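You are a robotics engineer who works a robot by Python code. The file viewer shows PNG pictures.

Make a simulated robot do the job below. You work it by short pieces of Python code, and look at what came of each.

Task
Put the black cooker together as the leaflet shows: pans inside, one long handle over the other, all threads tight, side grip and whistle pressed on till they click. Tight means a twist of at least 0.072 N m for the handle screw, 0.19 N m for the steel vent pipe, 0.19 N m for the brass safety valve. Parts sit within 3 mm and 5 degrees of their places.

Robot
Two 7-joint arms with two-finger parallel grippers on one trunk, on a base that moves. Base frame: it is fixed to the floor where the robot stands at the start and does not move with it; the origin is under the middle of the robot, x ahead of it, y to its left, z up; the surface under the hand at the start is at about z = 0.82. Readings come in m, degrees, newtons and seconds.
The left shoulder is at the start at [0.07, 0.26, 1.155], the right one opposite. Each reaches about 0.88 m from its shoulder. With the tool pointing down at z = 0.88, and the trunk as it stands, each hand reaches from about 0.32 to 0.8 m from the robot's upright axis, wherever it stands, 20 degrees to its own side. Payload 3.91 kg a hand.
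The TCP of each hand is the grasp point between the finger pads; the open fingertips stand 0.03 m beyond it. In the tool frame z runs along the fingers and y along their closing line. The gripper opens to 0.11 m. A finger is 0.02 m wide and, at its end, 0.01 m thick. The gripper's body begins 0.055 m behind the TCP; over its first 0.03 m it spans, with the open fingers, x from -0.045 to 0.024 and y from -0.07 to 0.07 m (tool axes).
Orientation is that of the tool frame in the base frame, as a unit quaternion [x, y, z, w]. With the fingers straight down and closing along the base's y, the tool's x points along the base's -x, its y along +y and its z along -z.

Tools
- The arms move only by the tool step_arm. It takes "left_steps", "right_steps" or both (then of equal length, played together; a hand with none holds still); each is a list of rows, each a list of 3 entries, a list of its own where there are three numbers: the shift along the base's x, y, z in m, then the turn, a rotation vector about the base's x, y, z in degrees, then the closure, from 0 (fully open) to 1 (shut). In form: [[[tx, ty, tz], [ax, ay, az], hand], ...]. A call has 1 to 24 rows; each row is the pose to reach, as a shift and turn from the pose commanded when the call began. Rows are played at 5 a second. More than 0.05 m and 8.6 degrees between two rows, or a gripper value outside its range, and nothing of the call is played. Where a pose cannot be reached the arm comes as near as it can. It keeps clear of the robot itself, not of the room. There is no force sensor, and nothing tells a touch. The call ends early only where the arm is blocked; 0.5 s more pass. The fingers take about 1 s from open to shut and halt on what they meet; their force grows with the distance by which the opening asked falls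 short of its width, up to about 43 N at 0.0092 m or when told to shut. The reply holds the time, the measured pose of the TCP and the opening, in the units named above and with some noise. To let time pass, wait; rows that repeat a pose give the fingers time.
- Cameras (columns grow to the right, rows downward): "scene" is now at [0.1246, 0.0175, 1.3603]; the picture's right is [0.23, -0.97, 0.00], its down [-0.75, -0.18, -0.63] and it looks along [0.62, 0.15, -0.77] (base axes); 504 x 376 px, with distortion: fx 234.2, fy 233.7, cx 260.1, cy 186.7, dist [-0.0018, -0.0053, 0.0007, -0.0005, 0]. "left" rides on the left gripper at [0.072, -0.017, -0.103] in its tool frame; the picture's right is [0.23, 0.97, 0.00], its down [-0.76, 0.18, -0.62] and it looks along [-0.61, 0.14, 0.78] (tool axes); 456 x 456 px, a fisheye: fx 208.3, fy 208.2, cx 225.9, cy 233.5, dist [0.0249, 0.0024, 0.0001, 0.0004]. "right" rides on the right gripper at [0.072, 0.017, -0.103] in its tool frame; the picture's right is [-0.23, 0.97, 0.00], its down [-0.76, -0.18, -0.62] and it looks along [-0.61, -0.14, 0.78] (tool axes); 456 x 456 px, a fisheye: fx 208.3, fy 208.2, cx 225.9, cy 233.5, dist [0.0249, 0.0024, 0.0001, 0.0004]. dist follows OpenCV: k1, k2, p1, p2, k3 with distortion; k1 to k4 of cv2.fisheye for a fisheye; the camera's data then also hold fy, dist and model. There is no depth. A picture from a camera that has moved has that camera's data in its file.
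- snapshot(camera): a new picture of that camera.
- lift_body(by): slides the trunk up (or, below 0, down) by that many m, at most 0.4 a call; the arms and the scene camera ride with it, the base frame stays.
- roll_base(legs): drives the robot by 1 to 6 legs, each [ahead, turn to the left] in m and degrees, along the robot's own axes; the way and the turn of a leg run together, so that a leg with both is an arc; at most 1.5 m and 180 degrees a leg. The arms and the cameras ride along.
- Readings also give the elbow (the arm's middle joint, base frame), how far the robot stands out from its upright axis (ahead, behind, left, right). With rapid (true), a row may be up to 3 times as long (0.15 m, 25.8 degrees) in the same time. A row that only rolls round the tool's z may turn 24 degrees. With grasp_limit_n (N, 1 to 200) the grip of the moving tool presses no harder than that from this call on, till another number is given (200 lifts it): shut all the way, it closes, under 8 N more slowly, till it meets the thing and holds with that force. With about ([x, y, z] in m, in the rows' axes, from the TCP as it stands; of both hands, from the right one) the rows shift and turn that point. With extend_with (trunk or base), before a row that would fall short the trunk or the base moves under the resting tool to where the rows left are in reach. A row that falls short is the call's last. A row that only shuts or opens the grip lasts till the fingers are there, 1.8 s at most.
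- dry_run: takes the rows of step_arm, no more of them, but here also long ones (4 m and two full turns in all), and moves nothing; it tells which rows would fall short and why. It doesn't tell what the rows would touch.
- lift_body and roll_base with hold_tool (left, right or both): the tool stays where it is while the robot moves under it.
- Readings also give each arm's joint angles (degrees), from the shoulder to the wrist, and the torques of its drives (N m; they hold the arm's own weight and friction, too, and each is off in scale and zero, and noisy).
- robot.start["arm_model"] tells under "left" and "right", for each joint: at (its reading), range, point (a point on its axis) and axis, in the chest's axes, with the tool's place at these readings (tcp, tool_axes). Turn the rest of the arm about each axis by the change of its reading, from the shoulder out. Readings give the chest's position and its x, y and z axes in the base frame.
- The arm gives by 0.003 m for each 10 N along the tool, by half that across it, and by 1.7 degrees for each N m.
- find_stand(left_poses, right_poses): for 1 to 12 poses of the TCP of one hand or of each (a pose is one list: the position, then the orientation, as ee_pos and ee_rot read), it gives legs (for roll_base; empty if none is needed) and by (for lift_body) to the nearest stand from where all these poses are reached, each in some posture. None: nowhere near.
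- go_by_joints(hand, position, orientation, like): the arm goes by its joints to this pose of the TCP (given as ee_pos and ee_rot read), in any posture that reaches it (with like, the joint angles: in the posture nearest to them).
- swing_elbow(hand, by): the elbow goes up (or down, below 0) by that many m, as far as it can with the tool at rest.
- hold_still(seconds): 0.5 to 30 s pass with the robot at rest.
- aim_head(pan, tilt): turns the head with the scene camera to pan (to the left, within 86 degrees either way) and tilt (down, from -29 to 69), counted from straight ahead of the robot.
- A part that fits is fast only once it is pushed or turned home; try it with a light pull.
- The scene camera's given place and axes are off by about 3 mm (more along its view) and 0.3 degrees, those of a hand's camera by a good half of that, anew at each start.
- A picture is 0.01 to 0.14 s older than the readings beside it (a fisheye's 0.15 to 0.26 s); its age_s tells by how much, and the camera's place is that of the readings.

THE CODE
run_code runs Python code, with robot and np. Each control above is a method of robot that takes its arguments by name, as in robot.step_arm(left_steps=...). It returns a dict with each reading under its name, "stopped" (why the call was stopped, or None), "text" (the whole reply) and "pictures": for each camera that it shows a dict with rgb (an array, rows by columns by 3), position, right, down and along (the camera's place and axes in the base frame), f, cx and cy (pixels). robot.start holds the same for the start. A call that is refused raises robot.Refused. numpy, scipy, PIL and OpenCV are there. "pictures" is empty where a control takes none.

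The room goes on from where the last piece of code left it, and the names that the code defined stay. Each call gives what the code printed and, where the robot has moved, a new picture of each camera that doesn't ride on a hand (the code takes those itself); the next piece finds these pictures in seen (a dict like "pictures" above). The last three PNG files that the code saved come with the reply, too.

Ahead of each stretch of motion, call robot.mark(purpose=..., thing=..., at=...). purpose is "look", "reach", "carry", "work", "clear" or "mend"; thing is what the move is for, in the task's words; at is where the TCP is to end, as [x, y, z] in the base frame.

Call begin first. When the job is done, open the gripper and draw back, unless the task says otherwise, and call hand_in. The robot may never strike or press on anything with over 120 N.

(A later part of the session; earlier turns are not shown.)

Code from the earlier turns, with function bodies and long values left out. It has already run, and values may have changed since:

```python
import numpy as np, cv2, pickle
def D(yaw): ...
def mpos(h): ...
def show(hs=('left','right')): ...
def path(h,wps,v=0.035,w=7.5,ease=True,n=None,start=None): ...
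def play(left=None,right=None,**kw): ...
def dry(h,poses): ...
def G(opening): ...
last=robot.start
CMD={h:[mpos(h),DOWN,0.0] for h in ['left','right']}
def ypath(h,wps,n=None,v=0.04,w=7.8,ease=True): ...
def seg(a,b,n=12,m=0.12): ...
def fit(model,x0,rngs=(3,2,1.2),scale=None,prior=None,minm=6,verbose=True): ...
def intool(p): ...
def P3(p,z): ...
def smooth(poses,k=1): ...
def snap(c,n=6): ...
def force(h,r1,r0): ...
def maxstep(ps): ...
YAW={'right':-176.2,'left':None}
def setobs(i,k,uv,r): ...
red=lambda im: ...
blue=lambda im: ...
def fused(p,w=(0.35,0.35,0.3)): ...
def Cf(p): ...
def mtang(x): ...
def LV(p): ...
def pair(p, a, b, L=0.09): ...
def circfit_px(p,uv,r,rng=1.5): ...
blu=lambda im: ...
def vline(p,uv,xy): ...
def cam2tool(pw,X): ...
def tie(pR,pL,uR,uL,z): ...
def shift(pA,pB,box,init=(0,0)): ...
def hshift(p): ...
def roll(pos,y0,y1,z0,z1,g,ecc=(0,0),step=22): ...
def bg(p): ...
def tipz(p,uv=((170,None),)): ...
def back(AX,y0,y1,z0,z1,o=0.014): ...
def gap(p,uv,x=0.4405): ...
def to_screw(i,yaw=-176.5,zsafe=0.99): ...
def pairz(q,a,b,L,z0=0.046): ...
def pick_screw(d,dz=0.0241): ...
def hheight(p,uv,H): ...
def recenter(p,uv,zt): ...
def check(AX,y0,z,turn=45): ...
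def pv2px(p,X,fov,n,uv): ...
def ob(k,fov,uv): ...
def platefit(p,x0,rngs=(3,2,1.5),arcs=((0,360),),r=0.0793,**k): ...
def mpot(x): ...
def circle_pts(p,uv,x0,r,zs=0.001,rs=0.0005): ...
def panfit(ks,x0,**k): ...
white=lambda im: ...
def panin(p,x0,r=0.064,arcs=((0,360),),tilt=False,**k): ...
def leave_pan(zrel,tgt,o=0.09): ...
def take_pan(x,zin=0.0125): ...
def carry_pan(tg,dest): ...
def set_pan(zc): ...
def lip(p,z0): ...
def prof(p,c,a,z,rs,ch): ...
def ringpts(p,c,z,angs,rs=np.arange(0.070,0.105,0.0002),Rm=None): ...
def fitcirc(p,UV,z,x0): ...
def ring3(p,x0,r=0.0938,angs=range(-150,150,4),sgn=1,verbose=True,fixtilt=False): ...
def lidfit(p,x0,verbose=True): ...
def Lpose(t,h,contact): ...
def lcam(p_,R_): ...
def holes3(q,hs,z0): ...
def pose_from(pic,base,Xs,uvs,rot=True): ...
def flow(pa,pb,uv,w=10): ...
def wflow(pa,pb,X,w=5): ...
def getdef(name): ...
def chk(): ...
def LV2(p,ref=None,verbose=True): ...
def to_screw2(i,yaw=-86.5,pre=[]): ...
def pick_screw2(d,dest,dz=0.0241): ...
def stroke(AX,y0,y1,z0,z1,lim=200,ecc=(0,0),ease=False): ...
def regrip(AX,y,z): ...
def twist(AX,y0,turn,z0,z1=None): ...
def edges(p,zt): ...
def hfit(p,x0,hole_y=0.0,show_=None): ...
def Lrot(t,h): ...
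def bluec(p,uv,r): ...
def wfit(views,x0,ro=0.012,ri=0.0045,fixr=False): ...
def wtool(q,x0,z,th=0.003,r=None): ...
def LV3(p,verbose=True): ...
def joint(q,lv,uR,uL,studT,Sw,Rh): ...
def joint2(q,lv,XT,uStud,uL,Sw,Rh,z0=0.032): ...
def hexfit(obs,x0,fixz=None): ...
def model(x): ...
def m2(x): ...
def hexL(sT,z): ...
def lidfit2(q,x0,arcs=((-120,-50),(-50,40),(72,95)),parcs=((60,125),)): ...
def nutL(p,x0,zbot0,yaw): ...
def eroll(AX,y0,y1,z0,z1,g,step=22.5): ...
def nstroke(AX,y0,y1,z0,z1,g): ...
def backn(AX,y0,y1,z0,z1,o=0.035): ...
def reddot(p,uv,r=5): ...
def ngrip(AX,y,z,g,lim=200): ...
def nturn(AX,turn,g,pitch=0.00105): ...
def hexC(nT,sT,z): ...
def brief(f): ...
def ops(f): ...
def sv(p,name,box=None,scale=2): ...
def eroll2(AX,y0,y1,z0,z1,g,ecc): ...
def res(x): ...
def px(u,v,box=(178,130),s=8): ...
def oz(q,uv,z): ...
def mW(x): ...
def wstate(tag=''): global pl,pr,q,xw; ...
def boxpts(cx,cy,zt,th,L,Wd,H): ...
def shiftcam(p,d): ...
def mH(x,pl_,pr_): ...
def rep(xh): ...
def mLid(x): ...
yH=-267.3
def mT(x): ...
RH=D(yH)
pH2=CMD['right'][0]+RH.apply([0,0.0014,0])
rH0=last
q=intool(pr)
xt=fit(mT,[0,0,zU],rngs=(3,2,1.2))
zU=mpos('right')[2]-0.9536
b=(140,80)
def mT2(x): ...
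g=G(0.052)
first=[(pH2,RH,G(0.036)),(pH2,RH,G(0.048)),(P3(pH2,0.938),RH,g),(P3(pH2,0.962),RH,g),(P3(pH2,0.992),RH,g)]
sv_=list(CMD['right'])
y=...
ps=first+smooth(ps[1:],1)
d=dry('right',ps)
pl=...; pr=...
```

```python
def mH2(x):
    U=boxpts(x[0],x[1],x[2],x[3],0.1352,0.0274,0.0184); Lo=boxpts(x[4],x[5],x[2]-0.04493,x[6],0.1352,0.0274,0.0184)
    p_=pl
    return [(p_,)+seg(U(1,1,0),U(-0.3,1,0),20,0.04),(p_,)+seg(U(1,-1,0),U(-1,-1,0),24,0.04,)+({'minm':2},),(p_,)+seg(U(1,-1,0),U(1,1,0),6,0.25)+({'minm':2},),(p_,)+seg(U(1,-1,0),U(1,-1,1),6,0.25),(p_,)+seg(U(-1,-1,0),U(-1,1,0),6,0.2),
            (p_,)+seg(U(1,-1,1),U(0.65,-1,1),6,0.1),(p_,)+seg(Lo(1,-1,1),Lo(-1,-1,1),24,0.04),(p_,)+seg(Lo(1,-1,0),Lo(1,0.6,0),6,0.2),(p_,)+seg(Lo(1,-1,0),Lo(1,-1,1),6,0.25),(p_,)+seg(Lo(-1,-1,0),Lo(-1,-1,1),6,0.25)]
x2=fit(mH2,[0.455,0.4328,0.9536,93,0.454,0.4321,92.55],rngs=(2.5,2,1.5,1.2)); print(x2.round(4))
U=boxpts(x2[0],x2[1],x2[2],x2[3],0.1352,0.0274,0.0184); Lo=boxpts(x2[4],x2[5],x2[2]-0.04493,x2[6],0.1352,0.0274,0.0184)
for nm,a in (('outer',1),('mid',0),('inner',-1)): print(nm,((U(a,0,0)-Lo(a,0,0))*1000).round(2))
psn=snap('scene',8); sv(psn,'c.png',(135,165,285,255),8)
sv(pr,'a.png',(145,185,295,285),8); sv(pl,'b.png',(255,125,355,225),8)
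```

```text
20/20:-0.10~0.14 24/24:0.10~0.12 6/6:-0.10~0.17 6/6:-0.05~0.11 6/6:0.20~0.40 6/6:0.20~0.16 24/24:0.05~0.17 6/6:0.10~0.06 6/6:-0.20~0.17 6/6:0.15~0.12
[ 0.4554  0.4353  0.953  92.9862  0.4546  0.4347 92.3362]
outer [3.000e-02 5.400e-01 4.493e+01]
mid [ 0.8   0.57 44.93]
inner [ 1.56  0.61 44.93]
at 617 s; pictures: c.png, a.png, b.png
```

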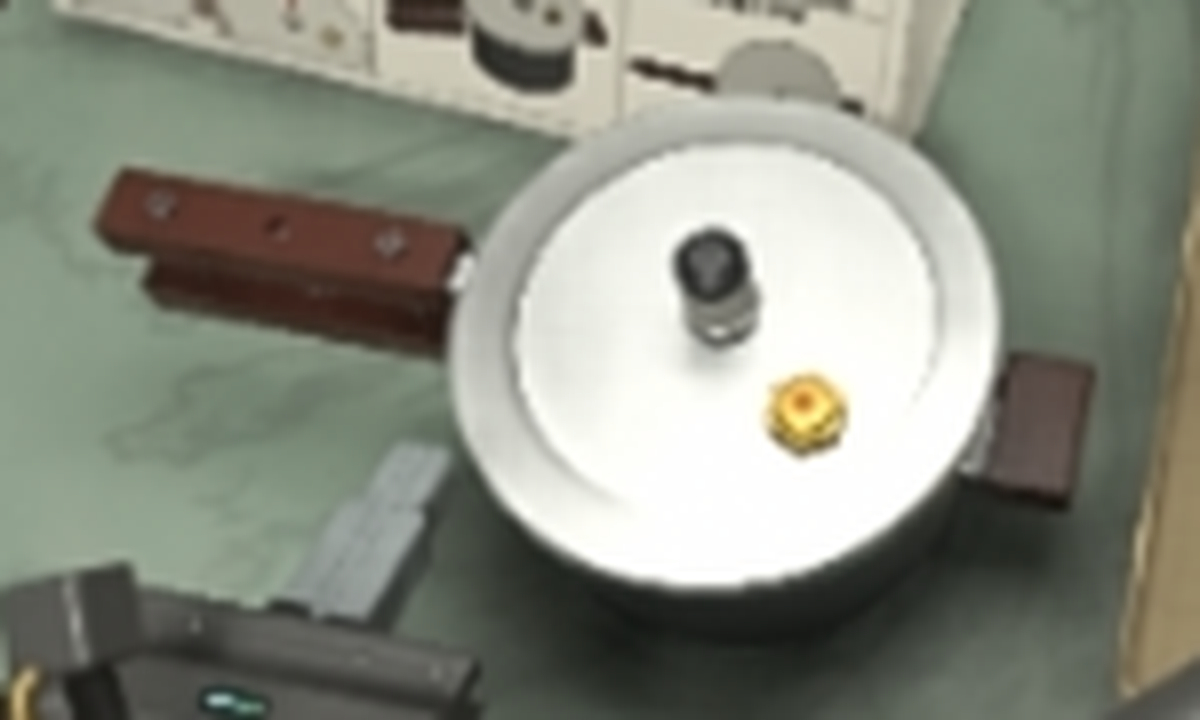

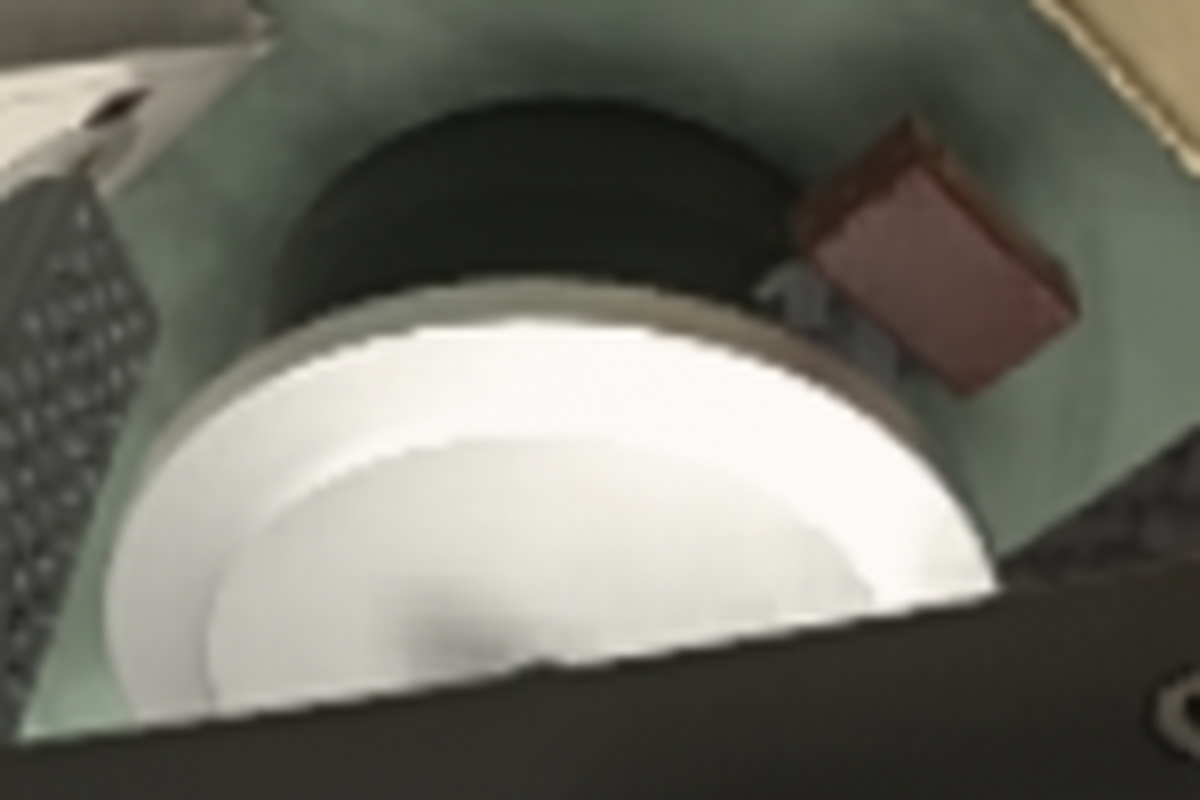

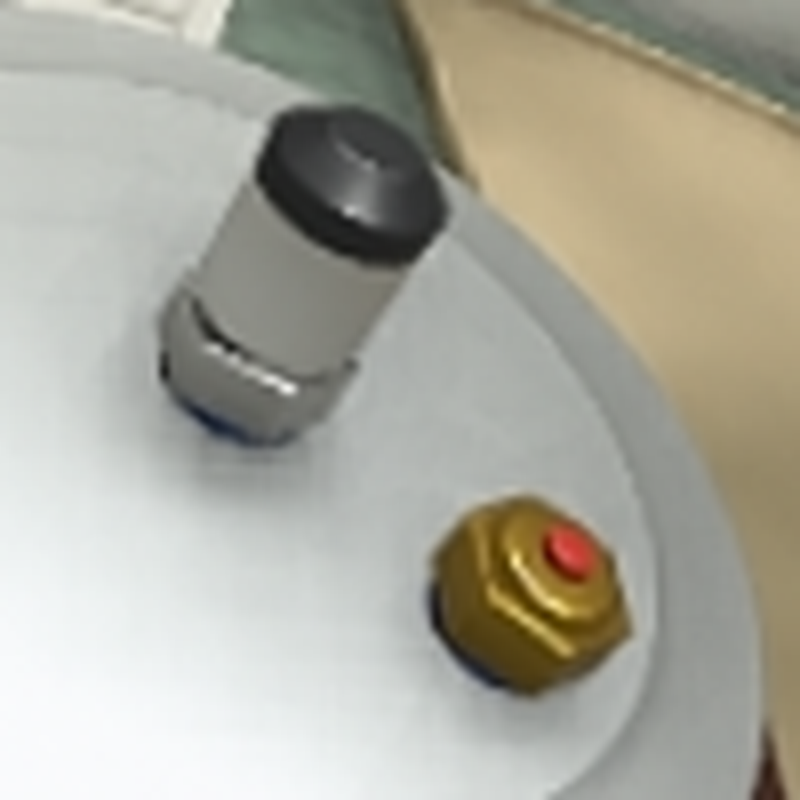

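```python
pE=CMD['left'][0]+[-0.045,0.05,0.045]
ls=path('left',[(pE,None,0.0)],n=6)
d=dry('left',ls); print(d,maxstep(ls))
if 'every row' in d:
    robot.mark(purpose="clear",thing="black cooker",at=[float(v) for v in pE])
    play(left=ls); show()
    pl=snap('left',4); psn=snap('scene',4)
    sv(pl,'a.png'); sv(psn,'b.png',None,2.4)
```

```text
every row is in reach (np.float64(0.018), 0.0)
left pos [0.3016 0.3788 1.0351] err(mm) [-1.1 -1.   2.3] rerr [ 0.36 -0.05 -0.01] yaw -177.9 open 0.1099
   q [50.3, 39.8, -119.3, 135.2, 54.5, -43.5, -153.9] tq [13.38, 4.2, 4.63, 6.38, 0.65, 0.91, 0.13]
right pos [0.6008 0.11   1.0777] err(mm) [ 0.8 -0.  -2.3] rerr [0.03 0.11 0.12] yaw 150.8 open 0.1093
   q [109.1, 48.2, -122.4, 128.3, -68.1, -0.8, 61.9] tq [17.22, -1.74, 6.06, -0.46, 0.13, 0.17, 0.24]
   t 618.5 stopped None chest [0.0851, 0.0351, 1.3605] base [0.0864, 0.0341, 46.4]
at 618 s; pictures: scene, a.png, b.png
```

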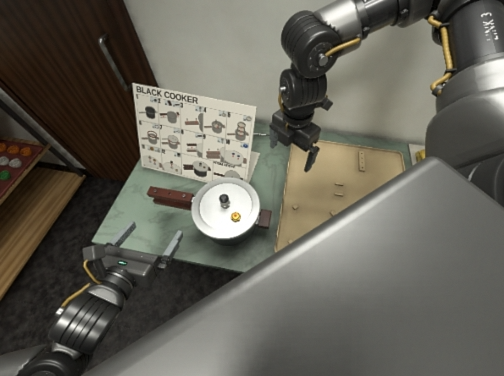

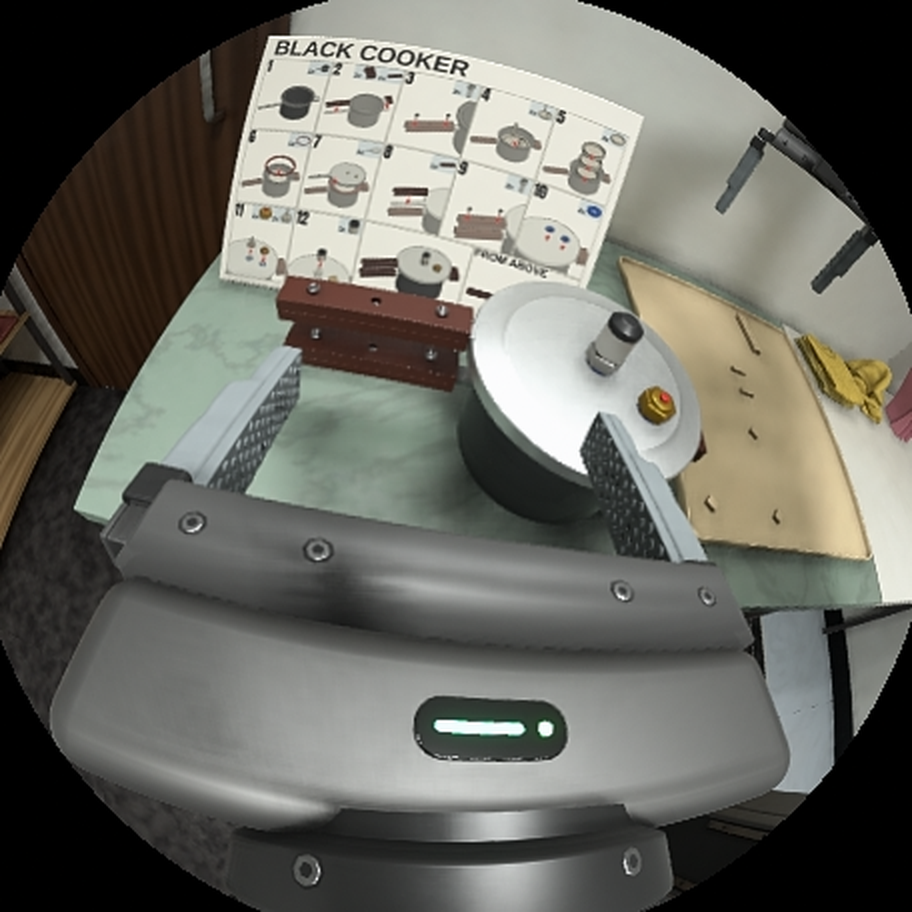

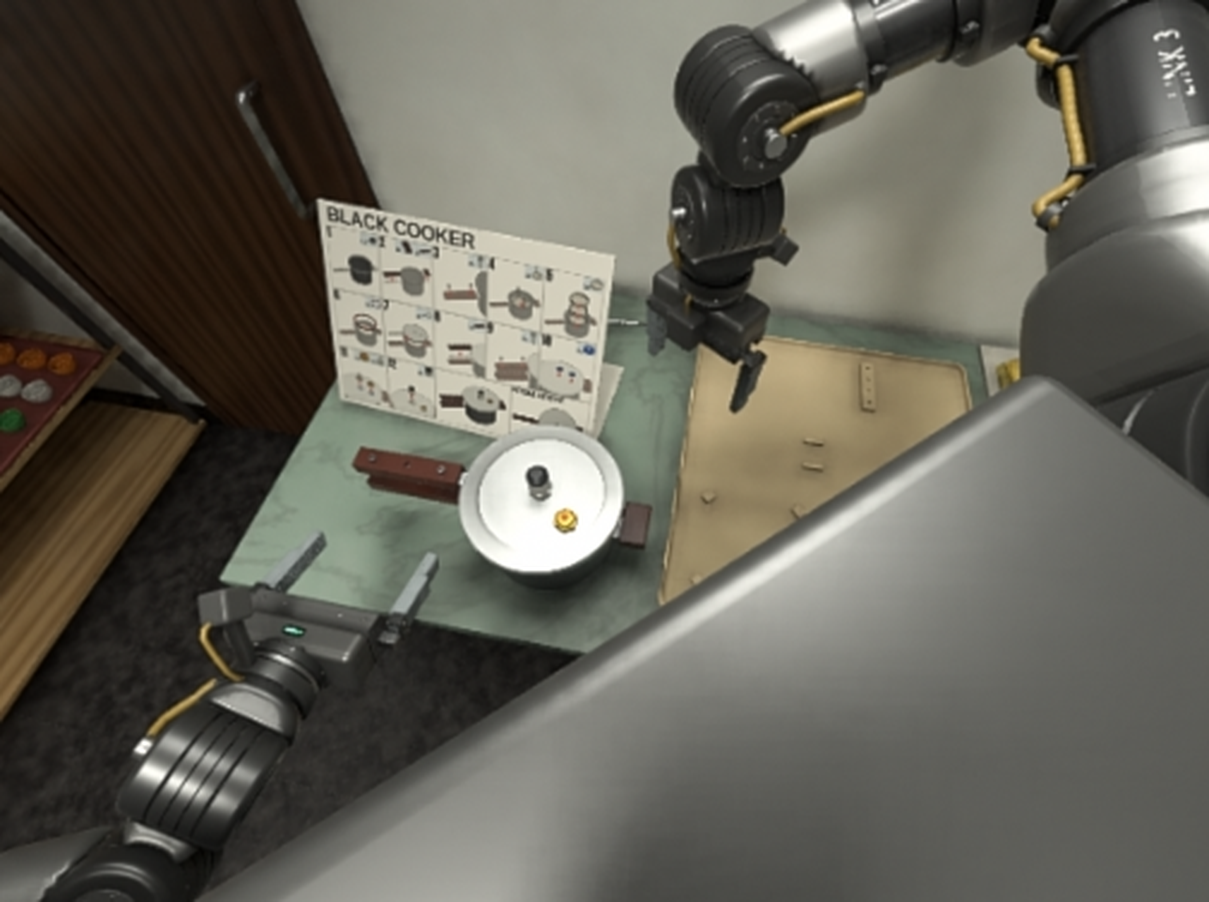

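Request:
hand_in()

```text
Handed in.
```

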